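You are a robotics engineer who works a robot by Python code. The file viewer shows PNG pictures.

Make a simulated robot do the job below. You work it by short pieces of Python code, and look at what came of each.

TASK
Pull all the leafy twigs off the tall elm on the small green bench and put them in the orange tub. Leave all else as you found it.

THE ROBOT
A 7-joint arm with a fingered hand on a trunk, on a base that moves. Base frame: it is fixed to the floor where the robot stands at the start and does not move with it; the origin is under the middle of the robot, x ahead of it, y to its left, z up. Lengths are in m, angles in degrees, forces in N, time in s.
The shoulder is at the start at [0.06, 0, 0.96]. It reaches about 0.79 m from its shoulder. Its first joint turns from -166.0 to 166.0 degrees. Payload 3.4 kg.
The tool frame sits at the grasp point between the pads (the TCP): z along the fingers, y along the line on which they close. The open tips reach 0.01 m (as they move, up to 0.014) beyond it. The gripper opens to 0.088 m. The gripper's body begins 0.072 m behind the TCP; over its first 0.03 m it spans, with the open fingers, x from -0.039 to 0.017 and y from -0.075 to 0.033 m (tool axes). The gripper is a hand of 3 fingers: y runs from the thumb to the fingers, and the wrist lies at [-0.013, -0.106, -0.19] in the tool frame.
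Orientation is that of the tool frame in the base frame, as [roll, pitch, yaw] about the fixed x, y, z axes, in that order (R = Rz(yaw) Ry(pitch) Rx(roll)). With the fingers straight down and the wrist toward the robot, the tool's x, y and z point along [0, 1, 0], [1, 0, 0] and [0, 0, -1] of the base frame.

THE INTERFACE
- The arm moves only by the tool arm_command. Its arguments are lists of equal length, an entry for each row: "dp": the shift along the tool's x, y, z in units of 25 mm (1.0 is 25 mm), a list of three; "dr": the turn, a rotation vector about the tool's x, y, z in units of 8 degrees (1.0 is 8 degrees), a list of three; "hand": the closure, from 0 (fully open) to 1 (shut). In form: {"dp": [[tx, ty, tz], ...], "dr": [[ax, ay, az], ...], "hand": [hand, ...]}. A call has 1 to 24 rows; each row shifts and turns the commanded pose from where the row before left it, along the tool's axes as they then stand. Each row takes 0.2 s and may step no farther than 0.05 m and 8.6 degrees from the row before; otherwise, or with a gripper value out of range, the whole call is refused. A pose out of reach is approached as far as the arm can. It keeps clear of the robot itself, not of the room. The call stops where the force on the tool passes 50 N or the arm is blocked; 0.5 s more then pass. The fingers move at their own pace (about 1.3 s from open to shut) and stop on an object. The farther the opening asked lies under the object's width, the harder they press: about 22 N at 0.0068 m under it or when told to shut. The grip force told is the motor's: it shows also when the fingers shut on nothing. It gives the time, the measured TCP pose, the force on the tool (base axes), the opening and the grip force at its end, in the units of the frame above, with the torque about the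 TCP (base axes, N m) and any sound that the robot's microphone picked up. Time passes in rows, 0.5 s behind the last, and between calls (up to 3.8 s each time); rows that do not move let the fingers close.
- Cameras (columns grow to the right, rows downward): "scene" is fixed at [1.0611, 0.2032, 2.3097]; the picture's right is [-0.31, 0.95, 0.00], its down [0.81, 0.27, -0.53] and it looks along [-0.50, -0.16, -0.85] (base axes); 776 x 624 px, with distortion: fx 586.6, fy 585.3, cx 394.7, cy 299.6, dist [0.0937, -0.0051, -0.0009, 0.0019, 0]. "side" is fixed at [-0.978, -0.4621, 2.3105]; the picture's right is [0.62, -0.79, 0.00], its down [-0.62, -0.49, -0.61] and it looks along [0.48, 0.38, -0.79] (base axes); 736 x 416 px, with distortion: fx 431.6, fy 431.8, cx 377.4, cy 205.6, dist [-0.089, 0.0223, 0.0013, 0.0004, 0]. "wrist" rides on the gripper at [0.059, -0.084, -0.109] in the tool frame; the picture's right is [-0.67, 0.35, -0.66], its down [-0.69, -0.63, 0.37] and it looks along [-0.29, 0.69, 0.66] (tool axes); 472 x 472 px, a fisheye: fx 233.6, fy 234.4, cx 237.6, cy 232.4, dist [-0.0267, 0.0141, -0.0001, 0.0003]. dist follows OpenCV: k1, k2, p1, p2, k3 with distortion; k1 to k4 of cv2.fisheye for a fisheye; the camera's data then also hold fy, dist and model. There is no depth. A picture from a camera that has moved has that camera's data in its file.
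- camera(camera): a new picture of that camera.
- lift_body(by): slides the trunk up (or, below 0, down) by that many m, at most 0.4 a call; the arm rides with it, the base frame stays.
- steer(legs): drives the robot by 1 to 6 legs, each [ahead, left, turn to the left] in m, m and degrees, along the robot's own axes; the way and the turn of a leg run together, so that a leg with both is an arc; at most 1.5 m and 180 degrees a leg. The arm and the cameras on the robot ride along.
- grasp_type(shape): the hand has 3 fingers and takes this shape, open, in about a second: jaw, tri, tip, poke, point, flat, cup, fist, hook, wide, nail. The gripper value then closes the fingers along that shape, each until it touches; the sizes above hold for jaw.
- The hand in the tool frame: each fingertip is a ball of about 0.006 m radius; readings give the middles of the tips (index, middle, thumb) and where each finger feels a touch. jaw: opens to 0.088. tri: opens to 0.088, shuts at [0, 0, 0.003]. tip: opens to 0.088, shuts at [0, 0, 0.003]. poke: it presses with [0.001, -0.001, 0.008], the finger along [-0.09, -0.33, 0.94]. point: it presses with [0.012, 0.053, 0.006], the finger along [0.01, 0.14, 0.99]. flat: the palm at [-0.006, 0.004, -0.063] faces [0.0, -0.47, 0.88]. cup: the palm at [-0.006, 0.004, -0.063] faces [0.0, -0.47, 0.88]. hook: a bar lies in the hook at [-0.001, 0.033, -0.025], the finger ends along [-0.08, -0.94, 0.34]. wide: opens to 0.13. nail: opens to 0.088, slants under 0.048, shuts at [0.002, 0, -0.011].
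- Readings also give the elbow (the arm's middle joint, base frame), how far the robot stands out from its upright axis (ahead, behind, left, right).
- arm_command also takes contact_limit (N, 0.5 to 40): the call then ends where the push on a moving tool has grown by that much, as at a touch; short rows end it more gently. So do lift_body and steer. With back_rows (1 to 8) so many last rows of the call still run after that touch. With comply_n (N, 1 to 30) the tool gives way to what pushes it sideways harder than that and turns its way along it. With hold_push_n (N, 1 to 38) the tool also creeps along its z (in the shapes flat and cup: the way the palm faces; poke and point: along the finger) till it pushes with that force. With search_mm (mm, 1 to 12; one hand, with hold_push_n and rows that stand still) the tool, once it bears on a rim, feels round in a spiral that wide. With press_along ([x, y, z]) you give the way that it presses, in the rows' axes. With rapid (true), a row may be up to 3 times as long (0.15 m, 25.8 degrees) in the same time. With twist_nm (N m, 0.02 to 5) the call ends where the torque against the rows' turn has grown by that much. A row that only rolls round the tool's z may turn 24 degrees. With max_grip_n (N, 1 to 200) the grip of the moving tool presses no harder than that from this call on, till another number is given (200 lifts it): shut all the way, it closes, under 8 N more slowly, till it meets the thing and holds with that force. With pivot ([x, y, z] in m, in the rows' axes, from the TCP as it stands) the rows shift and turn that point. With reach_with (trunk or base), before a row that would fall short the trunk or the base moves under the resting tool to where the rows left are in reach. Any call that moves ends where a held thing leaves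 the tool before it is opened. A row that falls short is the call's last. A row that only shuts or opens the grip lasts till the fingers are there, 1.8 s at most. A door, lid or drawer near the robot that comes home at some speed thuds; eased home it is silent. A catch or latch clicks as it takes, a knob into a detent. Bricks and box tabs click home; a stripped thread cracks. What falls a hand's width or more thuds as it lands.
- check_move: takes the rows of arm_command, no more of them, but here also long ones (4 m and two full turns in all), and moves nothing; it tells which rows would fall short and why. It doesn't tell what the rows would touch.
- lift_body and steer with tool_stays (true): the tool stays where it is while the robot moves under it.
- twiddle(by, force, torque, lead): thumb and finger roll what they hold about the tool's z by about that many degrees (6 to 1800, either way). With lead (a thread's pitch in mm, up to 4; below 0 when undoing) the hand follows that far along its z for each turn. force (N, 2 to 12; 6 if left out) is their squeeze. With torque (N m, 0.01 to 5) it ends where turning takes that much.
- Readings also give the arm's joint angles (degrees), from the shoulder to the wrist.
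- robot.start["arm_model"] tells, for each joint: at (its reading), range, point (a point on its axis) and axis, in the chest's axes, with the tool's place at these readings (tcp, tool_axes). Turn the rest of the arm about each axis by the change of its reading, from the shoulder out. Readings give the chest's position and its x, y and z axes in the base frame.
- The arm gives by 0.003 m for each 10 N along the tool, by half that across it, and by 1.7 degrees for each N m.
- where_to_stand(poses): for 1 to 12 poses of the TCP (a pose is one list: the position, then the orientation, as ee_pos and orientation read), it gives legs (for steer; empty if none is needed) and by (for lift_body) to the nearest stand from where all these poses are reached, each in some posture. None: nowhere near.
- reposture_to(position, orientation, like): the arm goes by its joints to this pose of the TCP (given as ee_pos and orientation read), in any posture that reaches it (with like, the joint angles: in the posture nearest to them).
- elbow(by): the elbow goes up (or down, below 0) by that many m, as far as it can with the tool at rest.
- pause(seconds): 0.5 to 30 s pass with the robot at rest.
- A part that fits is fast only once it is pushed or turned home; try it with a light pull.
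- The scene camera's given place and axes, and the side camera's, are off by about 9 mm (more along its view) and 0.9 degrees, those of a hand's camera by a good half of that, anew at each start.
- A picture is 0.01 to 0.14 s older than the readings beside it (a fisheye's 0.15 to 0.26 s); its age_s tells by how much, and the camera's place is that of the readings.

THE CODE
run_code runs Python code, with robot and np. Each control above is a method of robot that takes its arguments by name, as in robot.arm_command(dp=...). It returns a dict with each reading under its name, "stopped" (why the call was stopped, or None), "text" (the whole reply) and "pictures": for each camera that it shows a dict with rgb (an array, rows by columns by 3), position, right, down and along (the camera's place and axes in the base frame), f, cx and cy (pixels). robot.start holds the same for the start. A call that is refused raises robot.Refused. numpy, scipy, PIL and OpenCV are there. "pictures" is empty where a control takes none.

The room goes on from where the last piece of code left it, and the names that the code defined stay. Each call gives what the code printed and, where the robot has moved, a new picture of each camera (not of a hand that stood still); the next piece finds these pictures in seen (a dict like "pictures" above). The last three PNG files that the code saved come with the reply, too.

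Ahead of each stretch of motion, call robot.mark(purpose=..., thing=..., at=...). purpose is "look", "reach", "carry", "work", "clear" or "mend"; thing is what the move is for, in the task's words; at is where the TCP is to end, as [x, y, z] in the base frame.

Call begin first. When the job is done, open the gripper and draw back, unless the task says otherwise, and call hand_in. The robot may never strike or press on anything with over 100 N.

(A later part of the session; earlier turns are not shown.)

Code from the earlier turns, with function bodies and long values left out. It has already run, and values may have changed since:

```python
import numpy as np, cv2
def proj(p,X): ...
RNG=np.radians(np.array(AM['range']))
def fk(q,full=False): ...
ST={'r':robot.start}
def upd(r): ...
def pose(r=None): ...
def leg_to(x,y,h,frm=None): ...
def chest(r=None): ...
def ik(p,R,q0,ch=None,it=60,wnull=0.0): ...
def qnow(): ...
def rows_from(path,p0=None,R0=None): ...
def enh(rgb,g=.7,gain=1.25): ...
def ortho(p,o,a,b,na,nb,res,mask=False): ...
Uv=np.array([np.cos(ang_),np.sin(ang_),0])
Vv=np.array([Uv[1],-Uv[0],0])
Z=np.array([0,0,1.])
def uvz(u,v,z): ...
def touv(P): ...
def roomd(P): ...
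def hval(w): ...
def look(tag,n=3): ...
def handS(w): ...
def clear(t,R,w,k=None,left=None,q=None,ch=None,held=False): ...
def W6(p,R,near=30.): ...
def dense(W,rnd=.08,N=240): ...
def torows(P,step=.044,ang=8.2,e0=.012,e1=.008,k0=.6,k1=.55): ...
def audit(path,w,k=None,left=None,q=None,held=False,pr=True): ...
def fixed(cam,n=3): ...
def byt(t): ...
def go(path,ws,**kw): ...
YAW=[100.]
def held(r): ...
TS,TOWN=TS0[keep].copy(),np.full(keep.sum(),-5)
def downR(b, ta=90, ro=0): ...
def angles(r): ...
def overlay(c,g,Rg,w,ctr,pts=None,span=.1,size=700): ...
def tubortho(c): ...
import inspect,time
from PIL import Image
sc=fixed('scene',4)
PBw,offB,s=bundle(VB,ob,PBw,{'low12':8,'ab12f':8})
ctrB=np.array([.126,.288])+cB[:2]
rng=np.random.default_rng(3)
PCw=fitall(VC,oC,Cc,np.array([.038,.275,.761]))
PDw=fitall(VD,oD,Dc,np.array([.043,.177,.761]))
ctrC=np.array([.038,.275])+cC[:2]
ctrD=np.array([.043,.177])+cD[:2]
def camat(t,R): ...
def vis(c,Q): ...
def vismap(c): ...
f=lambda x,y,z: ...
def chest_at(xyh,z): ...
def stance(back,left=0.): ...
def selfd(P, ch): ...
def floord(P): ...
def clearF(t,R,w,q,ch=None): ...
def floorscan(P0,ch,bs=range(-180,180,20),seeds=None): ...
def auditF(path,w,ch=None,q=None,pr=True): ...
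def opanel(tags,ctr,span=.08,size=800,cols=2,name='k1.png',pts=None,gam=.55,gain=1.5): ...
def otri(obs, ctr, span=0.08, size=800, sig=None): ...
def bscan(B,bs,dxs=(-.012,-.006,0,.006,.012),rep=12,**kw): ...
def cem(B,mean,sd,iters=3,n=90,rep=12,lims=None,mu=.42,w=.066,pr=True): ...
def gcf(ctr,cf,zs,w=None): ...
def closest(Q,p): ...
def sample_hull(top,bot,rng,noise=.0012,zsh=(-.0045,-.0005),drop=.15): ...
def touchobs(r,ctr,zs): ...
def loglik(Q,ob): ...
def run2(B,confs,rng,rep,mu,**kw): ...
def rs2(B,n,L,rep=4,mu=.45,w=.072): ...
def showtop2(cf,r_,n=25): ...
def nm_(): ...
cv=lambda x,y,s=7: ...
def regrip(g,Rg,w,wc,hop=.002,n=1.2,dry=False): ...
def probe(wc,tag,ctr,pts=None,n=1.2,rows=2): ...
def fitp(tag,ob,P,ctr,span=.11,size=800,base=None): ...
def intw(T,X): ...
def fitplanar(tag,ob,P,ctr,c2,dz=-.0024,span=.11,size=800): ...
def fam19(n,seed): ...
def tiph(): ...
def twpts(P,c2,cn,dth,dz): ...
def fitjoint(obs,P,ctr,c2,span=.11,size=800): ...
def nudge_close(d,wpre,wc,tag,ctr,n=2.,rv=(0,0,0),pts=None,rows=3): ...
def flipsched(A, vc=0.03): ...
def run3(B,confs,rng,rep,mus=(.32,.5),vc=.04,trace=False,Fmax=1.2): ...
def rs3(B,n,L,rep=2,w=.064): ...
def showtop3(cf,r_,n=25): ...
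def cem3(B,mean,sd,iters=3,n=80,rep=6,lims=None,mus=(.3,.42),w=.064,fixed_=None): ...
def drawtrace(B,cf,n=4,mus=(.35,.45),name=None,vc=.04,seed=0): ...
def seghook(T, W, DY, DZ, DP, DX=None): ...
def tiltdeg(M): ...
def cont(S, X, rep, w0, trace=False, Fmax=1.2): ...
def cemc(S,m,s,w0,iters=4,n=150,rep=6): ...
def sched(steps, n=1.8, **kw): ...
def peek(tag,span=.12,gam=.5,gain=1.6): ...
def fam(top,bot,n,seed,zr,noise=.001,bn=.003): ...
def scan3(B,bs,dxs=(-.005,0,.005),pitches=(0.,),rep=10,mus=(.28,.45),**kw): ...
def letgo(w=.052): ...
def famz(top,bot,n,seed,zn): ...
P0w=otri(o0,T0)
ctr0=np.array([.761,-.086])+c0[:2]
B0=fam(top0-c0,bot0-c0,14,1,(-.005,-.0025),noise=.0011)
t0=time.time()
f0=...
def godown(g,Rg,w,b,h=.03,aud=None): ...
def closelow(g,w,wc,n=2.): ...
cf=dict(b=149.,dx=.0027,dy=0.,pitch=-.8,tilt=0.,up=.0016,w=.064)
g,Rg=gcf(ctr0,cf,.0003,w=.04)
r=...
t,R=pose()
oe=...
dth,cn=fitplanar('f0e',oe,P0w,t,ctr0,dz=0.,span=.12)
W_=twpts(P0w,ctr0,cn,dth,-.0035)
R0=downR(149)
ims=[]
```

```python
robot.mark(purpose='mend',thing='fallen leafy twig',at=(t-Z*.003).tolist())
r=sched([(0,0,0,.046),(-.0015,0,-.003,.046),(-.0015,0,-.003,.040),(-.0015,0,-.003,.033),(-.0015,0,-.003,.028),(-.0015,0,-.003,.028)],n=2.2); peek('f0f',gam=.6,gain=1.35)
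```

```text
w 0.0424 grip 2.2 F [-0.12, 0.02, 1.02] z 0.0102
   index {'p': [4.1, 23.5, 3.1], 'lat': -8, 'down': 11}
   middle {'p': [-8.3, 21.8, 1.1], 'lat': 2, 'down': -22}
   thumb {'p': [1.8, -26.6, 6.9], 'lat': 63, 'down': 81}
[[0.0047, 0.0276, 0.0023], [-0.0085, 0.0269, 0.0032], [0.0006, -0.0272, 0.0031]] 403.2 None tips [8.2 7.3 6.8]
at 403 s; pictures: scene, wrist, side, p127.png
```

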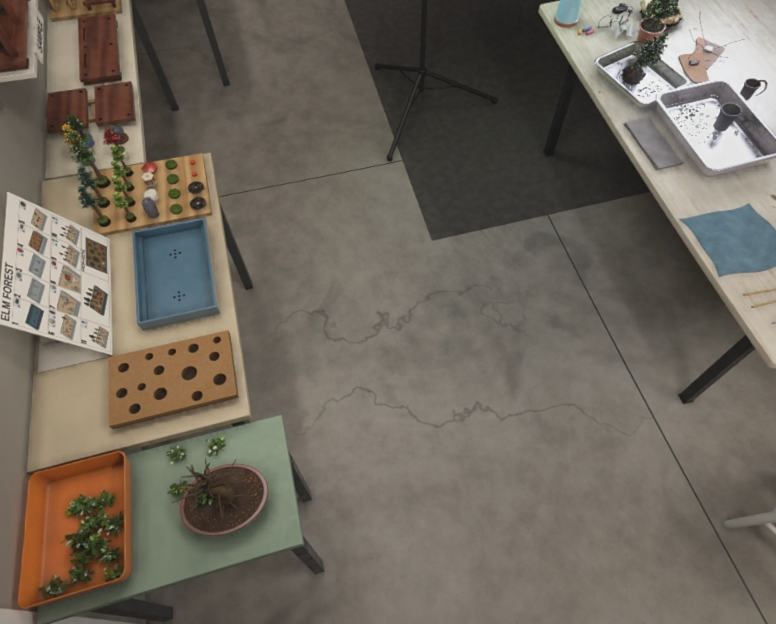

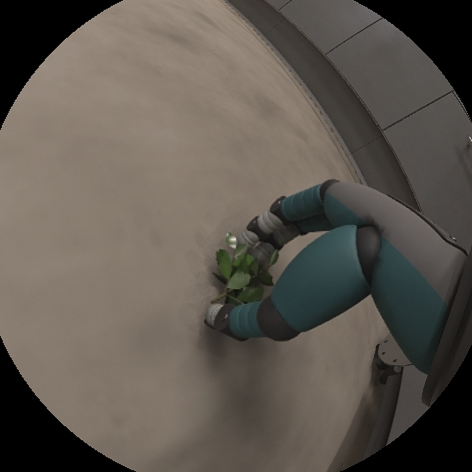

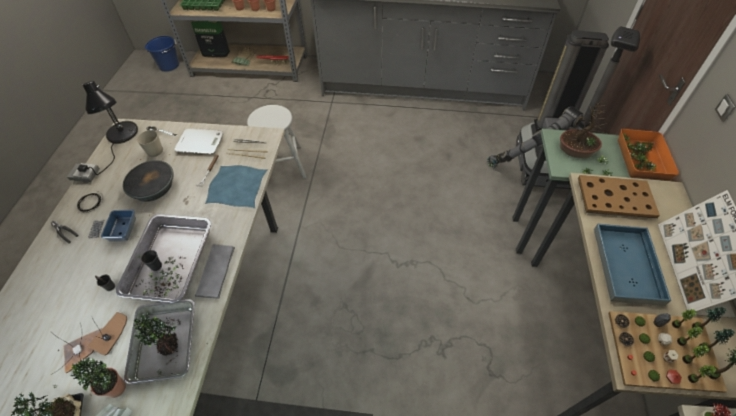

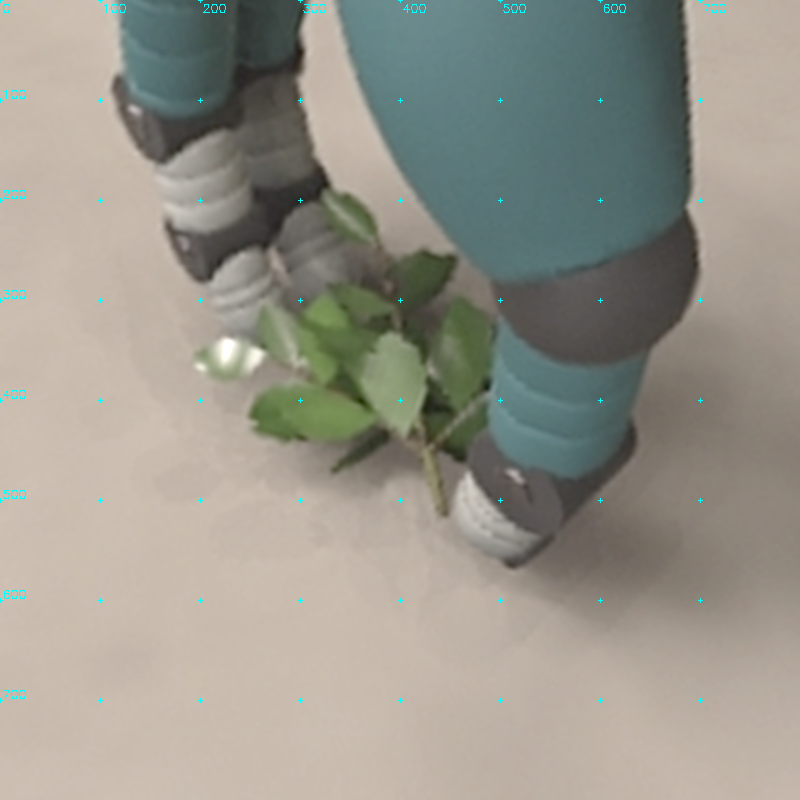

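```python
r=sched([(0,0,.0015,.028),(0,0,.003,.028),(0,0,.003,.028)],n=2.); peek('f0g',gam=.6,gain=1.35)
```

```text
w 0.0424 grip 1.2 F None z 0.0133
   index {'p': [4.2, 22.4, 3.1], 'lat': -5, 'down': 8}
   middle {'p': [-8.0, 21.8, 1.3], 'lat': 5, 'down': -20}
   thumb {'p': [0.7, -21.9, 3.0], 'lat': 1, 'down': -1}
[[0.0047, 0.0276, 0.0023], [-0.0085, 0.0269, 0.0032], [0.0006, -0.0272, 0.0031]] 404.1 None tips [11.3 10.4  9.9]
at 404 s; pictures: scene, wrist, side, p128.png
```

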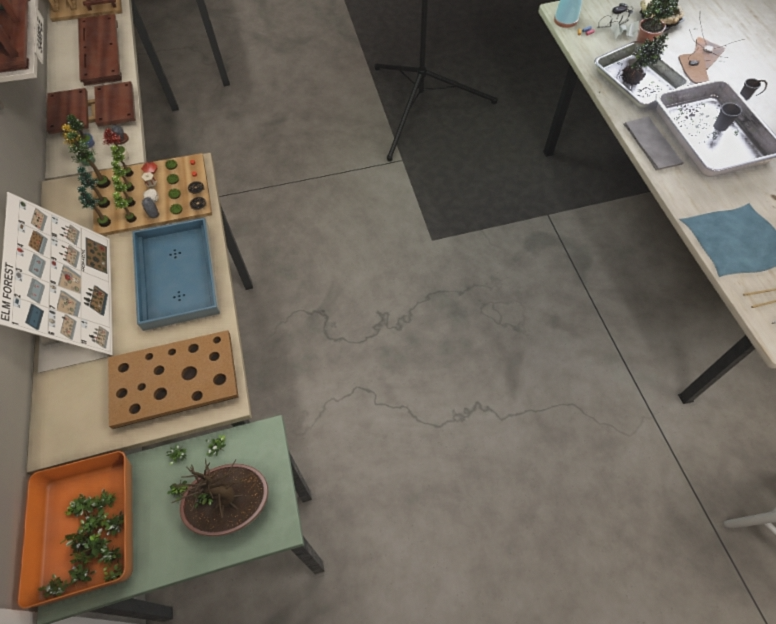

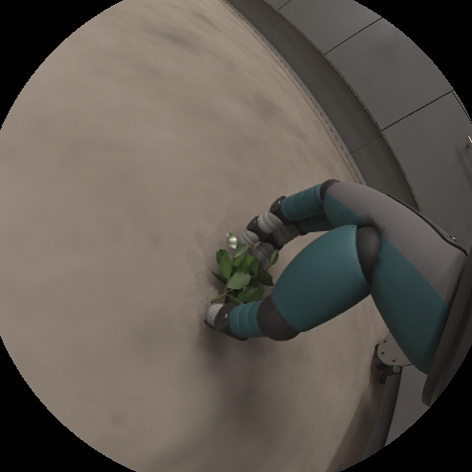

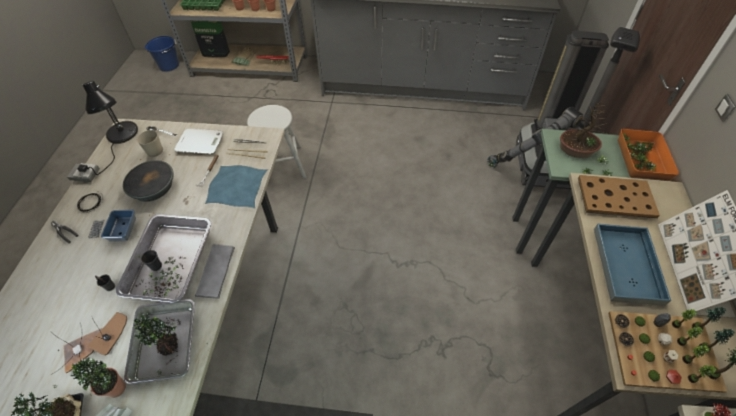

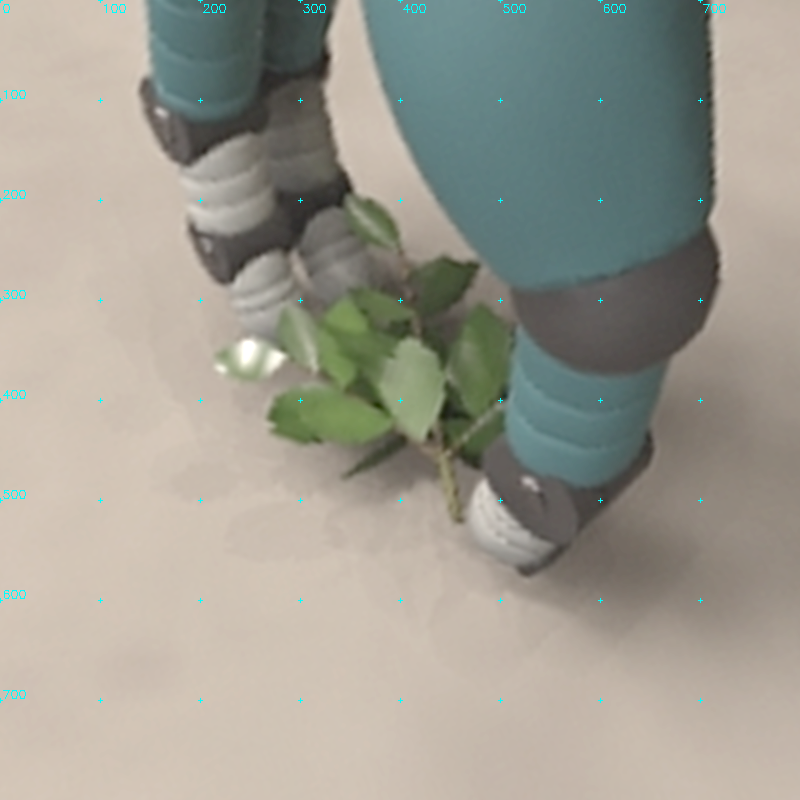

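```python
def scanS(ctr,bs,ch,k,w=.062,z=.772,Rf=downR):
    for b in bs:
        R=Rf(b); g=uvz(ctr[0],ctr[1],z); best=None
        for s in ([0,40,0,80,0,40,0],[-30,50,-30,80,-30,40,110],[-30,70,-60,70,20,60,110],[20,50,30,80,0,40,-100]):
            q,e=ik(g,R,np.radians(s),ch,80)
            if e<1e-3:
                cl=clear(g,R,w,k,[],q,ch); mg=np.degrees(np.minimum(q-RNG[:,0],RNG[:,1]-q)).min(); x=(round(min(cl[0],.03)*1000),round(mg),np.degrees(q).round().astype(int).tolist())
                if best is None or x>best: best=x
        H,nf=handS(w); P=H[:,:3]@R.T+g; m=P[:,2]>z+.018; side=(roomd(P[m])-H[m,3]).min(); wd=min(clear(g+Z*s,R,w,k,[])[0] for s in (0,.02,.045,.07))
        print('  b',b,'hand: wood %.0f side %.0f'%(wd*1000,side*1000),'arm',best)
for uc,vc,zc in ((.585,.31,.93),(.585,.31,1.05)):
    S=uvz(uc,vc,0); ch=chest_at([S[0],S[1],-147.1],zc); print('stance',uc,vc,zc)
    print(' B'); scanS(ctrB,(45,75,105,135,150,165),ch,13); print(' C'); scanS(ctrC,(-15,75,90,105,120,135),ch,1); print(' D'); scanS(ctrD,(30,45,60,75,90,135,150),ch,6)
```

```text
stance 0.585 0.31 0.93
 B
  b 45 hand: wood 21 side 21 arm (25, 19, [-37, 14, -32, 128, 126, -27, -81])
  b 75 hand: wood 22 side 4 arm (30, 32, [-42, 24, -34, 115, -34, 46, 110])
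  b 105 hand: wood 14 side -8 arm (30, 47, [-37, 34, -32, 100, -18, 66, 122])
  b 135 hand: wood 17 side -7 arm (30, 32, [-30, 44, -33, 86, -3, 83, 136])
  b 150 hand: wood 15 side -4 arm (30, 24, [-27, 48, -34, 79, 5, 91, 144])
  b 165 hand: wood 16 side 2 arm (30, 18, [-24, 51, -36, 75, 13, 97, 153])
 C
  b -15 hand: wood -7 side -16 arm (-29, 40, [27, 28, 20, 107, 28, 15, -52])
  b 75 hand: wood 93 side 8 arm (30, 58, [-28, 40, -26, 89, -27, 52, 99])
  b 90 hand: wood 100 side 20 arm (30, 53, [-37, 51, -42, 80, -6, 62, 99])
  b 105 hand: wood 100 side 17 arm (30, 39, [-33, 56, -42, 69, -1, 76, 108])
  b 120 hand: wood 95 side 9 arm (30, 26, [-21, 59, -27, 56, -8, 89, 123])
  b 135 hand: wood 88 side 2 arm (30, 13, [-16, 66, -28, 42, -1, 102, 133])
 D
  b 30 hand: wood -28 side -9 arm (-30, 40, [-22, 33, -42, 107, 38, 14, -12])
  b 45 hand: wood -1 side -3 arm (-1, 42, [-41, 49, -65, 105, 50, 25, 2])
  b 60 hand: wood 23 side 5 arm (24, 47, [-47, 67, -78, 100, 57, 40, 19])
  b 75 hand: wood 43 side 15 arm (30, 54, [-17, 38, -27, 93, -28, 43, 90])
  b 90 hand: wood 57 side 21 arm (30, 62, [-27, 49, -44, 84, -6, 53, 89])
  b 135 hand: wood 81 side 9 arm (30, 21, [-7, 64, -30, 47, -4, 94, 123])
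  b 150 hand: wood 80 side 3 arm (11, 4, [-4, 79, -54, 25, 25, 111, 130])
stance 0.585 0.31 1.05
 B
  b 45 hand: wood 21 side 21 arm (25, 22, [2, 36, 9, 125, 79, -33, -35])
  b 75 hand: wood 22 side 4 arm (30, 34, [-13, 41, -1, 113, 119, -42, -41])
  b 105 hand: wood 14 side -8 arm (30, 49, [-46, 60, -44, 98, 6, 52, 113])
  b 135 hand: wood 17 side -7 arm (30, 42, [-37, 65, -43, 83, 16, 72, 130])
  b 150 hand: wood 15 side -4 arm (30, 33, [-32, 68, -43, 77, 22, 81, 139])
  b 165 hand: wood 16 side 2 arm (30, 24, [-28, 71, -43, 72, 29, 88, 148])
 C
  b -15 hand: wood -7 side -16 arm (-7, 43, [-22, 54, -38, 104, -69, -37, 71])
  b 75 hand: wood 93 side 8 arm (30, 60, [-27, 57, -25, 87, -26, 41, 108])
  b 90 hand: wood 100 side 20 arm (30, 57, [-25, 61, -24, 77, -19, 54, 114])
  b 105 hand: wood 100 side 17 arm (30, 49, [-22, 67, -24, 66, -12, 66, 121])
  b 120 hand: wood 95 side 9 arm (30, 36, [-19, 73, -24, 53, -6, 79, 129])
  b 135 hand: wood 88 side 2 arm (30, 22, [-14, 81, -25, 36, 1, 93, 138])
 D
  b 30 hand: wood -28 side -9 arm (-28, 42, [13, 45, 0, 105, 62, -11, -48])
  b 45 hand: wood -1 side -3 arm (-1, 45, [-15, 51, -29, 102, -44, 5, 89])
  b 60 hand: wood 23 side 5 arm (24, 50, [-16, 52, -28, 97, -36, 18, 95])
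  b 75 hand: wood 43 side 15 arm (30, 57, [-16, 55, -26, 90, -29, 31, 101])
  b 90 hand: wood 57 side 21 arm (30, 58, [-15, 60, -26, 81, -22, 44, 107])
  b 135 hand: wood 81 side 9 arm (30, 30, [-5, 78, -27, 42, -2, 85, 129])
  b 150 hand: wood 80 side 3 arm None
at 404 s; pictures: none, as the robot has not moved
```

```python
t,R=pose(); w0=W6(t,R,YAW[0]); e=uvz(.46,.41,.49); we=W6(e,downR(-5,85),32.9+5); best=[]
for b1,z1,b2,z2 in ((120,.12,60,.36),(100,.14,50,.38),(130,.16,70,.40),(110,.2,45,.42),(90,.15,40,.33)):
    Wp=[w0,w0+np.r_[0,0,.04,0,0,0],W6(uvz(.70,-.06,z1),downR(b1),32.9-b1),W6(uvz(.47,.10,z2),downR(b2),32.9-b2),we]
    path=torows(dense(Wp,rnd=[.015,.08,.08]),step=.046,e0=.008); o=auditF(path,.042); best.append((o[2]+1000*o[1],Wp,path,o))
best.sort(key=lambda x:x[0]); _,Wp,path,o=best[0]; dp,dr=rows_from(path); print(robot.check_move(dp=dp[:24],dr=dr[:24],hand=[hval(.028)]*len(dp[:24]))['text'])
```

```text
rows 23 self/room [0.038 0.053] at [22 18] ikerr 0.0158 jump 24 margin 0 [-123.   60. -129.  142.   61.   61.  -38.]
rows 24 self/room [0.026 0.001] at [ 7 20] ikerr 0.0186 jump 10 margin 0 [-107.   79. -127.  142.   76.   81.  -46.]
rows 24 self/room [0.023 0.132] at [17  6] ikerr 0.0002 jump 12 margin 2 [ -63.  -37.  -33.  142.  134.  -48. -130.]
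rows 24 self/room [0.059 0.023] at [23 20] ikerr 0.0055 jump 15 margin 0 [-115.   70. -128.  142.   70.   71.  -43.]
rows 26 self/room [ 0.023 -0.007] at [ 9 22] ikerr 0.0358 jump 10 margin 0 [-103.   85. -128.  142.   80.   87.  -48.]
every row is in reach
fingertips at the last pose, as now bent (base frame): [[1.213, -0.391, 0.484], [1.204, -0.38, 0.484], [1.252, -0.354, 0.489]]
at 404 s; pictures: scene, wrist, side
```

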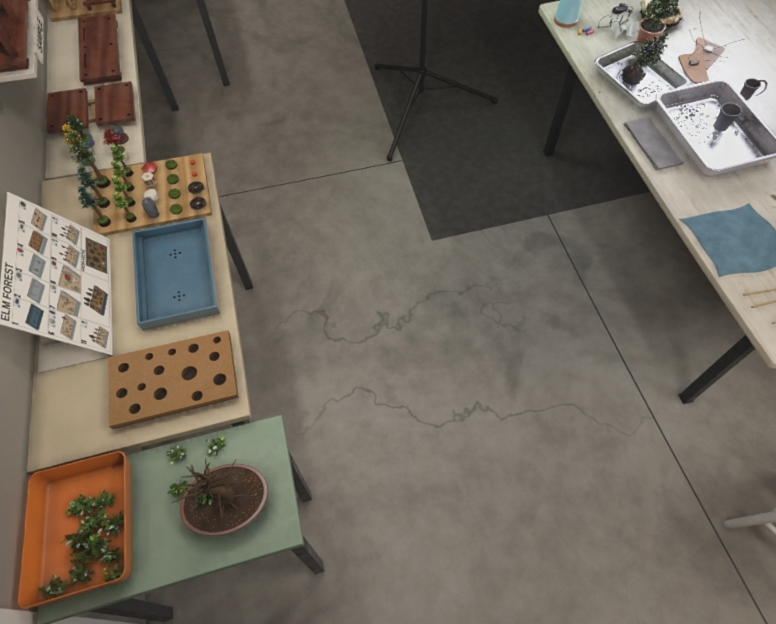

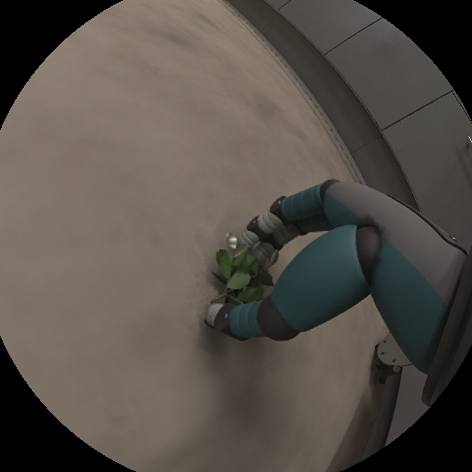

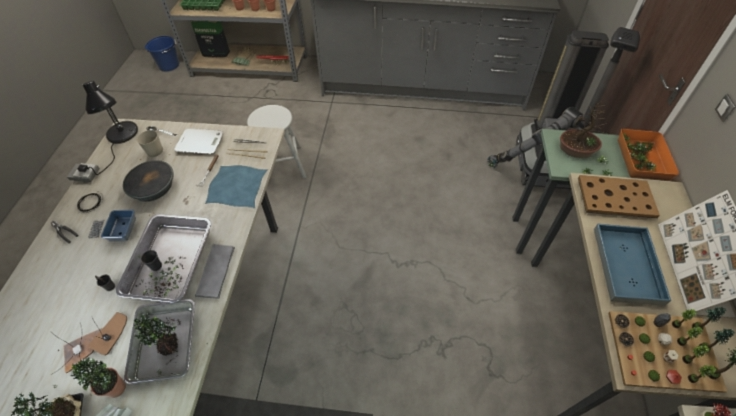

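```python
ch2=(chest()[0]+Z*.4,chest()[1]); rg_=np.random.default_rng(0); best=[]
e=uvz(.40,.40,.89); we=W6(e,downR(-5,85),32.9+5); t1=t+Z*.06; p1=torows(dense([w0,w0+np.r_[0,0,.06,0,0,0]]),step=.03,e0=.008); q1=auditF(p1,.042,pr=False)[3]
for it in range(60):
    a=[rg_.uniform(.66,.78),rg_.uniform(-.14,-.04),rg_.uniform(.56,.72),rg_.uniform(70,140),rg_.uniform(.42,.52),rg_.uniform(-.02,.10),rg_.uniform(.76,.88),rg_.uniform(25,90)]
    Wp=[w0+np.r_[0,0,.46,0,0,0],W6(uvz(*a[:3]),downR(a[3]),32.9-a[3]),W6(uvz(*a[4:7]),downR(a[7]),32.9-a[7]),we]
    path=torows(dense(Wp),step=.047,e0=.012); q=q1.copy(); jump=0; em=0; cl=1
    for i,(p,R_) in enumerate(path):
        q2,er=ik(p,R_,q,ch2); jump=max(jump,np.degrees(np.abs(q2-q).max())); em=max(em,er); q=q2
        if i%2==0: cl=min(cl,*clearF(p,R_,.042,q,ch2),*clear(p,R_,.042,None,[],q,ch2,held=True))
    best.append((jump+em*3000+(60 if abs(q[4])>1.2 else 0)+max(0,.035-cl)*2000+len(path)*.5,round(jump),len(path),round(cl,3),np.degrees(q).round().tolist(),np.round(a,2).tolist(),Wp))
best.sort(key=lambda x:x[0])
for x in best[:6]: print(x[:6])
```

```text
(np.float64(33.640318372284725), 21, 24, np.float64(0.04), [-112.0, 47.0, -119.0, 131.0, 60.0, 53.0, -40.0], [0.75, -0.08, 0.6, 109.04, 0.42, 0.07, 0.85, 66.99])
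(np.float64(39.821223163346176), 28, 23, np.float64(0.043), [-112.0, 46.0, -119.0, 131.0, 60.0, 53.0, -40.0], [0.71, -0.05, 0.57, 127.59, 0.46, 0.08, 0.76, 48.73])
(np.float64(40.752742307880574), 20, 25, np.float64(0.031), [-109.0, 50.0, -119.0, 131.0, 63.0, 56.0, -42.0], [0.73, -0.09, 0.7, 76.02, 0.49, 0.02, 0.78, 68.86])
(np.float64(42.40106268011596), 24, 24, np.float64(0.032), [-110.0, 48.0, -119.0, 131.0, 62.0, 54.0, -41.0], [0.73, -0.11, 0.66, 93.65, 0.46, 0.09, 0.79, 65.51])
(np.float64(43.32353841443707), 24, 26, np.float64(0.032), [-109.0, 49.0, -119.0, 131.0, 63.0, 55.0, -41.0], [0.7, -0.1, 0.65, 77.88, 0.46, -0.02, 0.85, 80.37])
(np.float64(44.484699448845404), 32, 23, np.float64(0.05), [-114.0, 44.0, -120.0, 131.0, 58.0, 51.0, -38.0], [0.67, -0.11, 0.65, 108.79, 0.5, 0.05, 0.79, 51.84])
at 404 s; pictures: none, as the robot has not moved
```

```python
Wp=best[0][6]; HC=hval(.028)
robot.mark(purpose='mend',thing='fallen leafy twig',at=uvz(.2,.46,.82).tolist())
r=go(p1,.028)
if held(r): r=upd(robot.lift_body(by=.4)); print(r['stopped'],r['t'],r['grip_width'],r.get('touch'),touv(pose()[0]))
if held(r):
    Wp[0]=W6(*pose(),YAW[0]); path=torows(dense(Wp),step=.047,e0=.012); q=qnow(); el=[]
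    for p,R_ in path:
        q,_e=ik(p,R_,q); el.append(touv(fk(q,True)[2][3]@chest()[1].T+chest()[0]).round(2).tolist())
    print(el); dp,dr=rows_from(path); print(len(dp),robot.check_move(dp=dp[:24],dr=dr[:24],hand=[HC]*len(dp[:24]))['text'])
```

```text
go: t 405.5 None err mm [-0.4 -1.9 -2.7] deg 0.0 w 0.0423 grip 1.7 q [ 48.  84. -31.  94. 137.  -9. -41.] [] {'touch': [[0.0046, 0.0238, 0.0026], [-0.0081, 0.0224, 0.0013], [0.0004, -0.022, 0.0034]]}
None 411.0 0.0423 [[0.0038, 0.0217, 0.0032], [-0.0073, 0.0231, 0.0011], [0.0008, -0.0214, 0.0036]] [ 0.7609 -0.0857  0.4704]
[[0.57, 0.12, 0.93], [0.55, 0.14, 0.94], [0.53, 0.16, 0.93], [0.52, 0.18, 0.94], [0.5, 0.21, 0.95], [0.49, 0.23, 0.98], [0.49, 0.27, 1.0], [0.5, 0.3, 1.03], [0.51, 0.33, 1.06], [0.53, 0.36, 1.09], [0.55, 0.39, 1.09], [0.56, 0.42, 1.09], [0.57, 0.45, 1.09], [0.59, 0.47, 1.09], [0.61, 0.48, 1.09], [0.63, 0.5, 1.09], [0.65, 0.51, 1.1], [0.67, 0.51, 1.1], [0.7, 0.52, 1.1], [0.72, 0.52, 1.1], [0.74, 0.52, 1.1], [0.75, 0.52, 1.1], [0.76, 0.52, 1.1], [0.76, 0.52, 1.09]]
24 every row is in reach
fingertips at the last pose, as now bent (base frame): [[1.155, -0.414, 0.886], [1.147, -0.403, 0.886], [1.195, -0.377, 0.891]]
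at 411 s; pictures: scene, wrist, side
```

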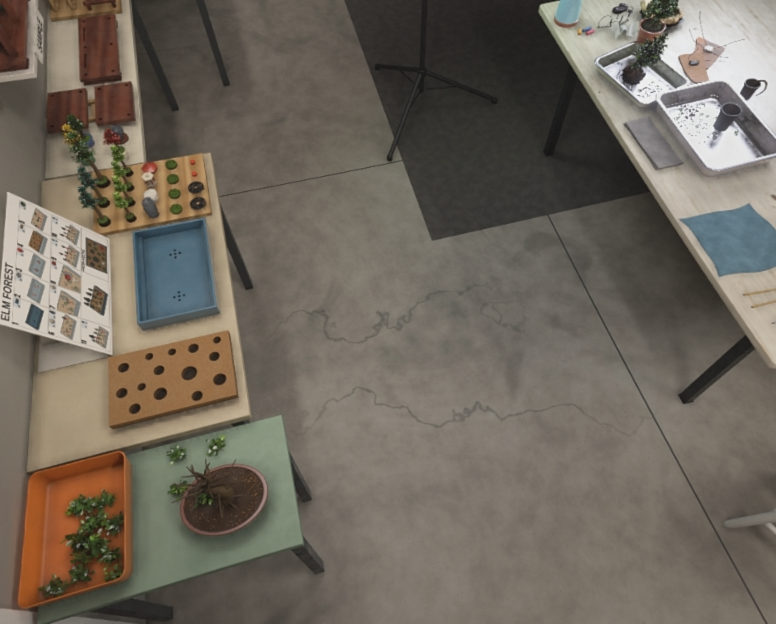

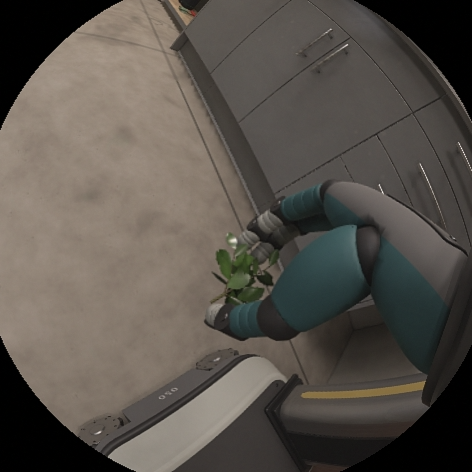

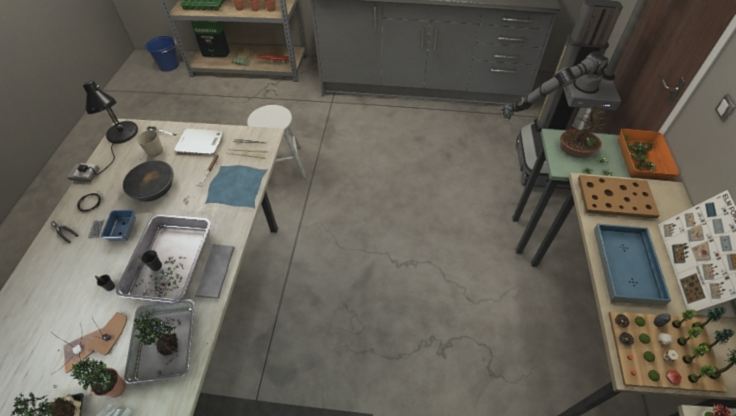

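```python
r=go(path,.028); YAW[0]=we[3]; print(touv(np.array(r['elbow'])),touv(pose()[0]))
```

```text
go: t 417.1 None err mm [-5.3  1.7  0.1] deg 0.3 w 0.0411 grip 1.8 q [-104.   55. -118.  131.   69.   61.  -45.] [] {'touch': [[0.0043, 0.023, 0.0033], [-0.0083, 0.0216, 0.0005], [-0.0002, -0.0208, 0.0042]]}
[0.7569 0.5279 1.094 ] [0.3964 0.3957 0.8901]
at 417 s; pictures: scene, wrist, side
```

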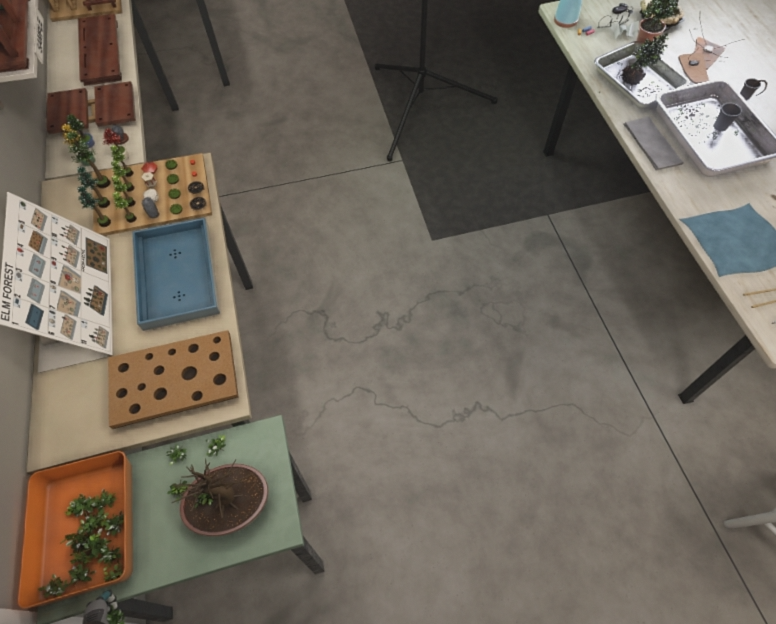

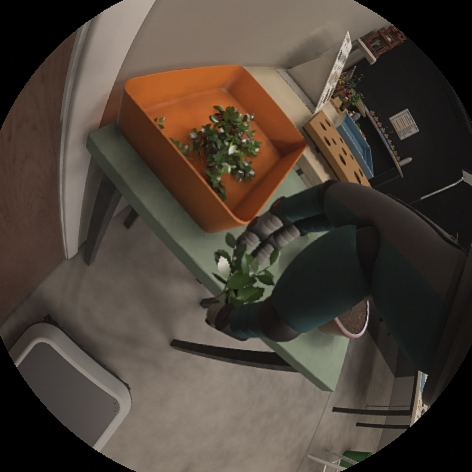

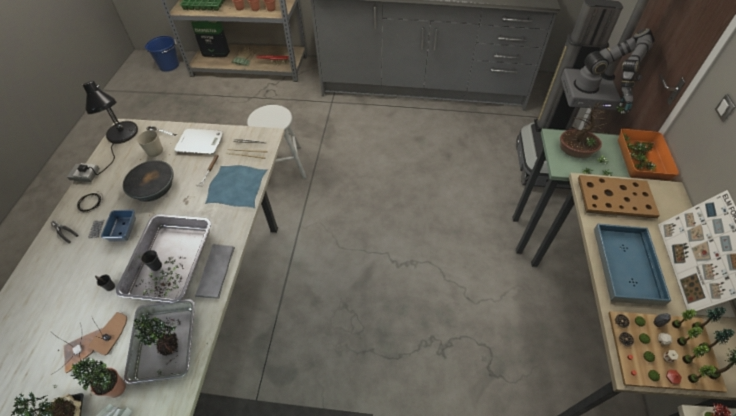

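```python
r=upd(robot.elbow(by=.085)); print(r['stopped'],r['t'],r['joint angles'],touv(np.array(r['elbow'])),r['grip_width'],r.get('touch'))
S1=uvz(.61,.31,0)
if held(r) and touv(np.array(r['elbow']))[1]<.47:
    r=upd(robot.steer(legs=[leg_to(S1[0],S1[1],-147.1)])); print(r['stopped'],r['t'],r['grip_width'],r.get('touch'),touv(pose()[0]),touv(np.r_[r['robot x, y, heading'][:2],0]),r['robot x, y, heading'])
    if held(r):
        t,R=pose(); w0=W6(t,R,YAW[0]); e=uvz(.11,.50,.806); we=W6(e,downR(5,80),32.9-5)
        path=torows(dense([w0,we+np.r_[Uv*.01-Vv*.01+Z*.08,0,0,0],we]),step=.035,e0=.008); o=audit(path,.042,None,[],held=True); print(o[0][:,2].round(3),clear(e,path[-1][1],.06))
        if o[0].min()>.008 and o[1]<1e-3:
            r=go(path,.028); YAW[0]=we[3]
            if not r['stopped']: letgo(.06)
```

```text
None 418.3 [-131.8, 26.9, -129.6, 130.6, 34.2, 38.3, -21.5] [0.7814 0.4114 1.173 ] 0.0411 [[0.0043, 0.0232, 0.003], [-0.0076, 0.022, 0.0004], [0.0002, -0.0217, 0.0034]]
None 420.1 0.0411 [[0.0043, 0.0241, 0.0028], [-0.0077, 0.0214, 0.0009], [-0.0003, -0.0225, 0.0038]] [0.2078 0.3798 0.8915] [0.6087 0.3055 0.    ] [1.3017, -0.2014, -147.2]
rows 9 clear wood/leaf/room [0.1   0.1   0.008] at [0 0 8] ikerr 0.0002 jump 27 margin 18 [-71.  35. -55. 101.  25.  35.  15.]
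[0.042 0.041 0.043 0.05  0.038 0.017 0.012 0.01  0.008] (0.1, 0.1, np.float64(0.00847496102082958))
go: t 421.4 stopped in row 5: the held thing left the tool; the commanded pose is now the measured one err mm [11.5 89.  83.6] deg 5.8 w 0.0324 grip 1.8 q [-109.   23. -100.  116.   25.   40.   -1.] [] {'stopped in row 5': 'the held thing left the tool; the commanded pose is now the measured one'}
at 421 s; pictures: scene, wrist, side
```

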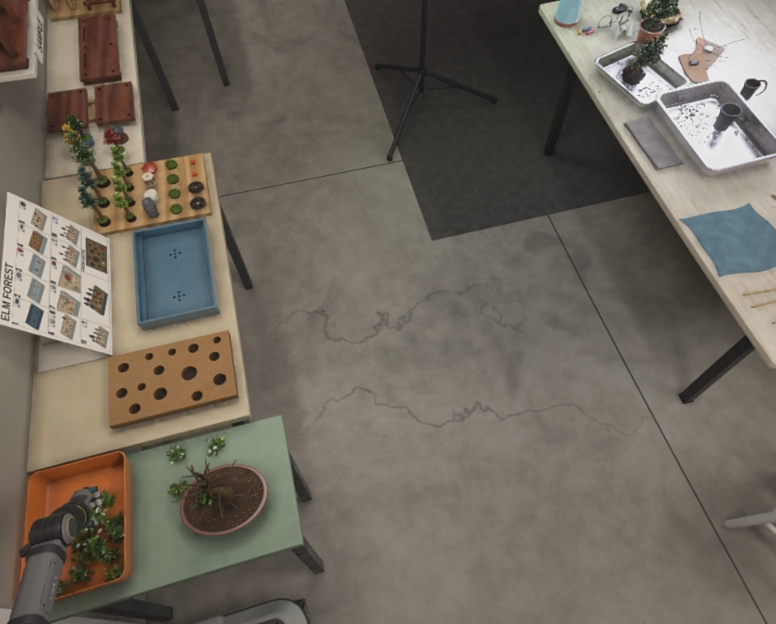

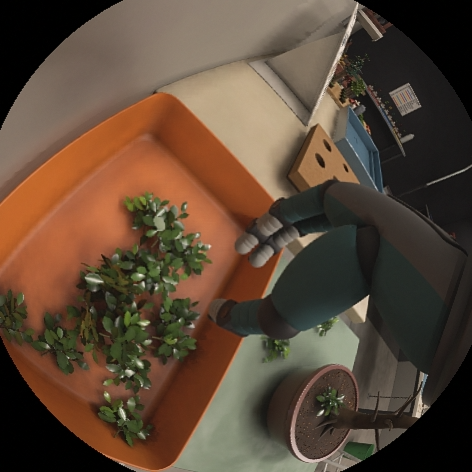

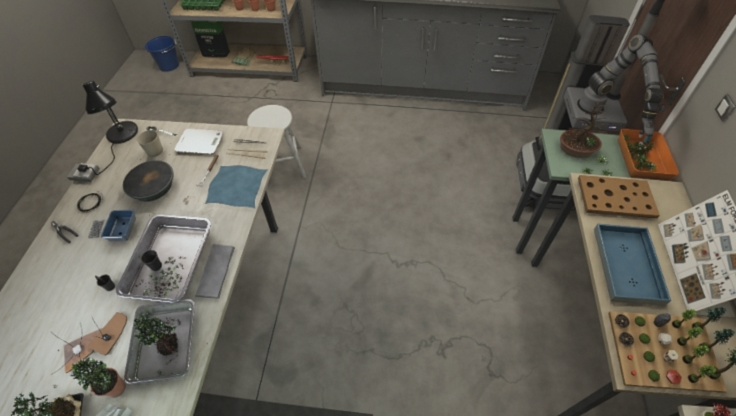

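```python
c=look('drop0',4); sc2=fixed('scene',4); print(touv(pose()[0]))
def tubortho(c,z=.778):
    im=enh(ortho(c,uvz(-.02,.2,z),Uv,Vv,760,860,.0005),.62,1.3).copy(); cv2.putText(im,str(c.get('tag')),(4,18),0,.6,(255,255,0),2)
    for u in np.arange(0,.36,.05):
        for v in np.arange(.2,.62,.05): cv2.drawMarker(im,(int((u+.02)/.0005),int((v-.2)/.0005)),(255,0,255),cv2.MARKER_CROSS,6)
    return im
Image.fromarray(np.vstack([np.hstack([tubortho(byt('s0')),tubortho(c)]),np.hstack([tubortho(sc),tubortho(sc2)])])).save(nm_())
```

```text
[0.1679 0.4315 0.8896]
at 421 s; pictures: p129.png
```

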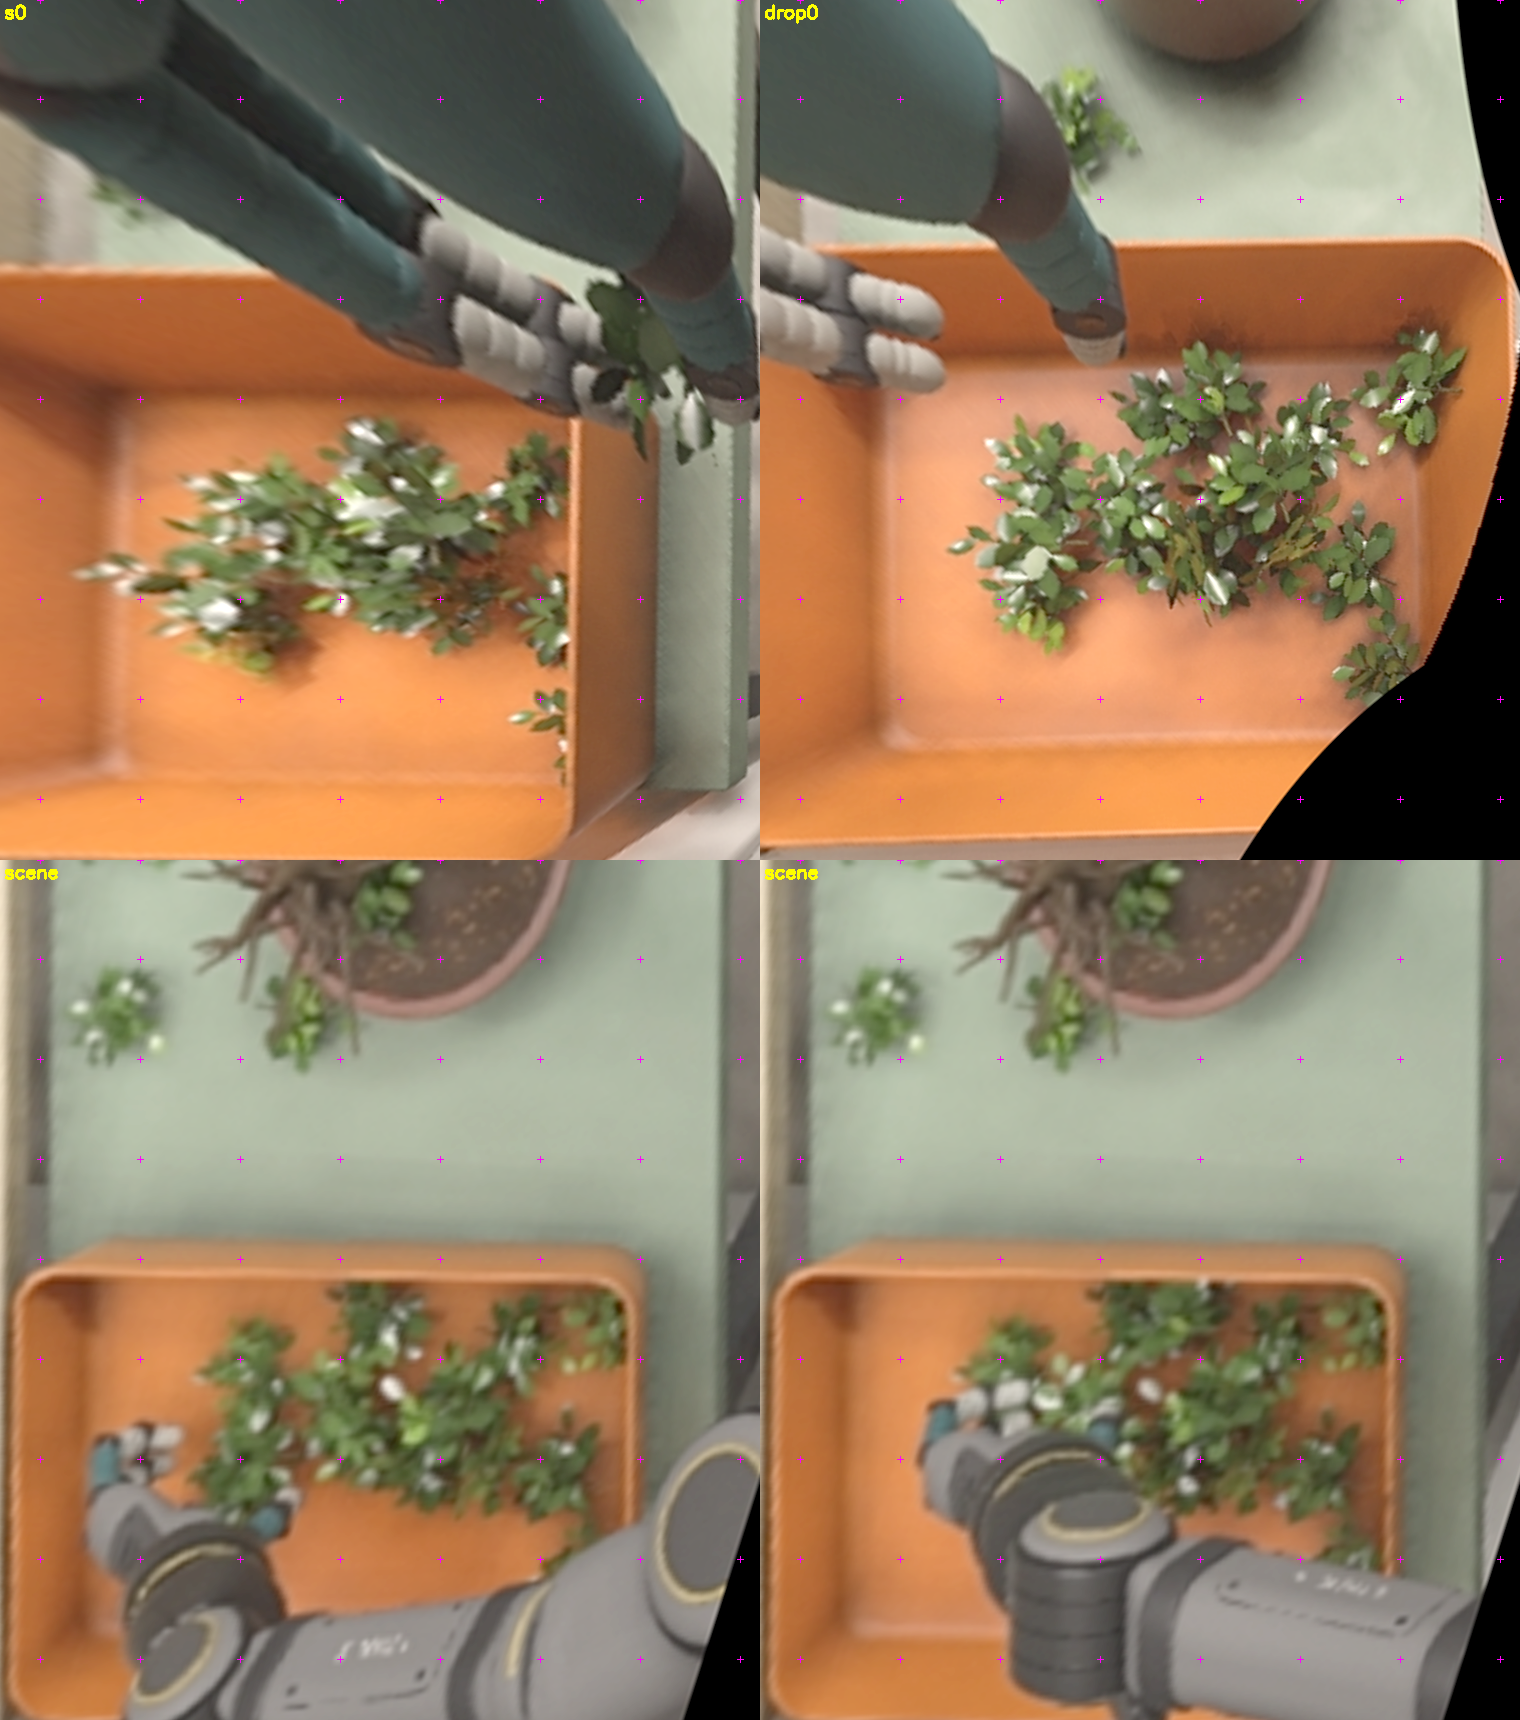

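```python
def mapover(c,sc_=3):
    im=cv2.resize(enh(c['rgb'],.62,1.3),None,fx=sc_,fy=sc_,interpolation=cv2.INTER_CUBIC).copy(); a=np.linspace(0,2*np.pi,60); s=np.linspace(0,1,30)
    def pl(Q,col):
        P=np.array([uvz(*q) for q in Q]); u=(proj(c,P)+.5)*sc_-.5; cv2.polylines(im,[u.astype(np.int32)],False,col,1,cv2.LINE_AA)
    pl(np.c_[.195+.08*np.cos(a),.152+.104*np.sin(a),a*0+.835],(0,255,255))
    rect=lambda u0,u1,v0,v1,z:np.vstack([np.c_[u0+(u1-u0)*s,s*0+v0,s*0+z],np.c_[s*0+u1,v0+(v1-v0)*s,s*0+z],np.c_[u1+(u0-u1)*s,s*0+v1,s*0+z],np.c_[s*0+u0,v1+(v0-v1)*s,s*0+z]])
    pl(rect(0,.34,0,.6,.761),(255,255,0)); pl(rect(.01,.305,.386,.603,.838),(0,255,255)); pl(rect(-.27,-.05,.085,.42,.846),(255,0,255))
    for X in list(PBw.values())+list(PCw.values())+list(PDw.values()): u=(proj(c,X)[0]+.5)*sc_; cv2.circle(im,(int(u[0]),int(u[1])),2,(255,0,0),-1)
    for X in TS[:,:3]: u=(proj(c,X)[0]+.5)*sc_; cv2.circle(im,(int(u[0]),int(u[1])),1,(0,0,255),-1)
    return im
Image.fromarray(mapover(c)).save(nm_()); Image.fromarray(mapover(byt('floor1'))).save(nm_()); print(ST['r']['text']); print(c['position'],camat(*pose())['position'])
```

```text
t: 421.4
ee_pos: [1.0001, -0.5466, 0.8896]
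orientation: [-172.4, 0.1, -56.8]
wrist_force: [0.2, 0.4, 0.1]
torque: [-0.03, 0.03, -0.02]
grip_width: 0.0324
grasp_force: 1.8
shape: jaw
fingertips: [[0.0049, 0.0214, 0.003], [-0.0094, 0.0222, 0.0027], [-0.0003, -0.0206, 0.0015]]
joint angles: [-108.8, 23.4, -99.5, 116.4, 25.4, 40.2, -1.4]
elbow: [1.3045, -0.3218, 1.1751]
joints allow a turn about the tool's z of: [120.0, -150.0]
trunk travel left (down, up): [-0.404, 0.186]
robot x, y, heading: [1.3019, -0.2012, -147.2]
stands out: [0.496, 0.259, 0.273, 0.269]
chest position: [1.3026, -0.2017, 0.9296]
chest axes: [[-0.8407, -0.5415, 0.0009], [0.5415, -0.8407, -0.0004], [0.001, 0.0001, 1.0]]
stopped in row 5: the held thing left the tool; the commanded pose is now the measured one
[ 1.0838 -0.5605  1.0021] [ 1.0843 -0.5601  1.0017]
at 421 s; pictures: p130.png, p131.png
```

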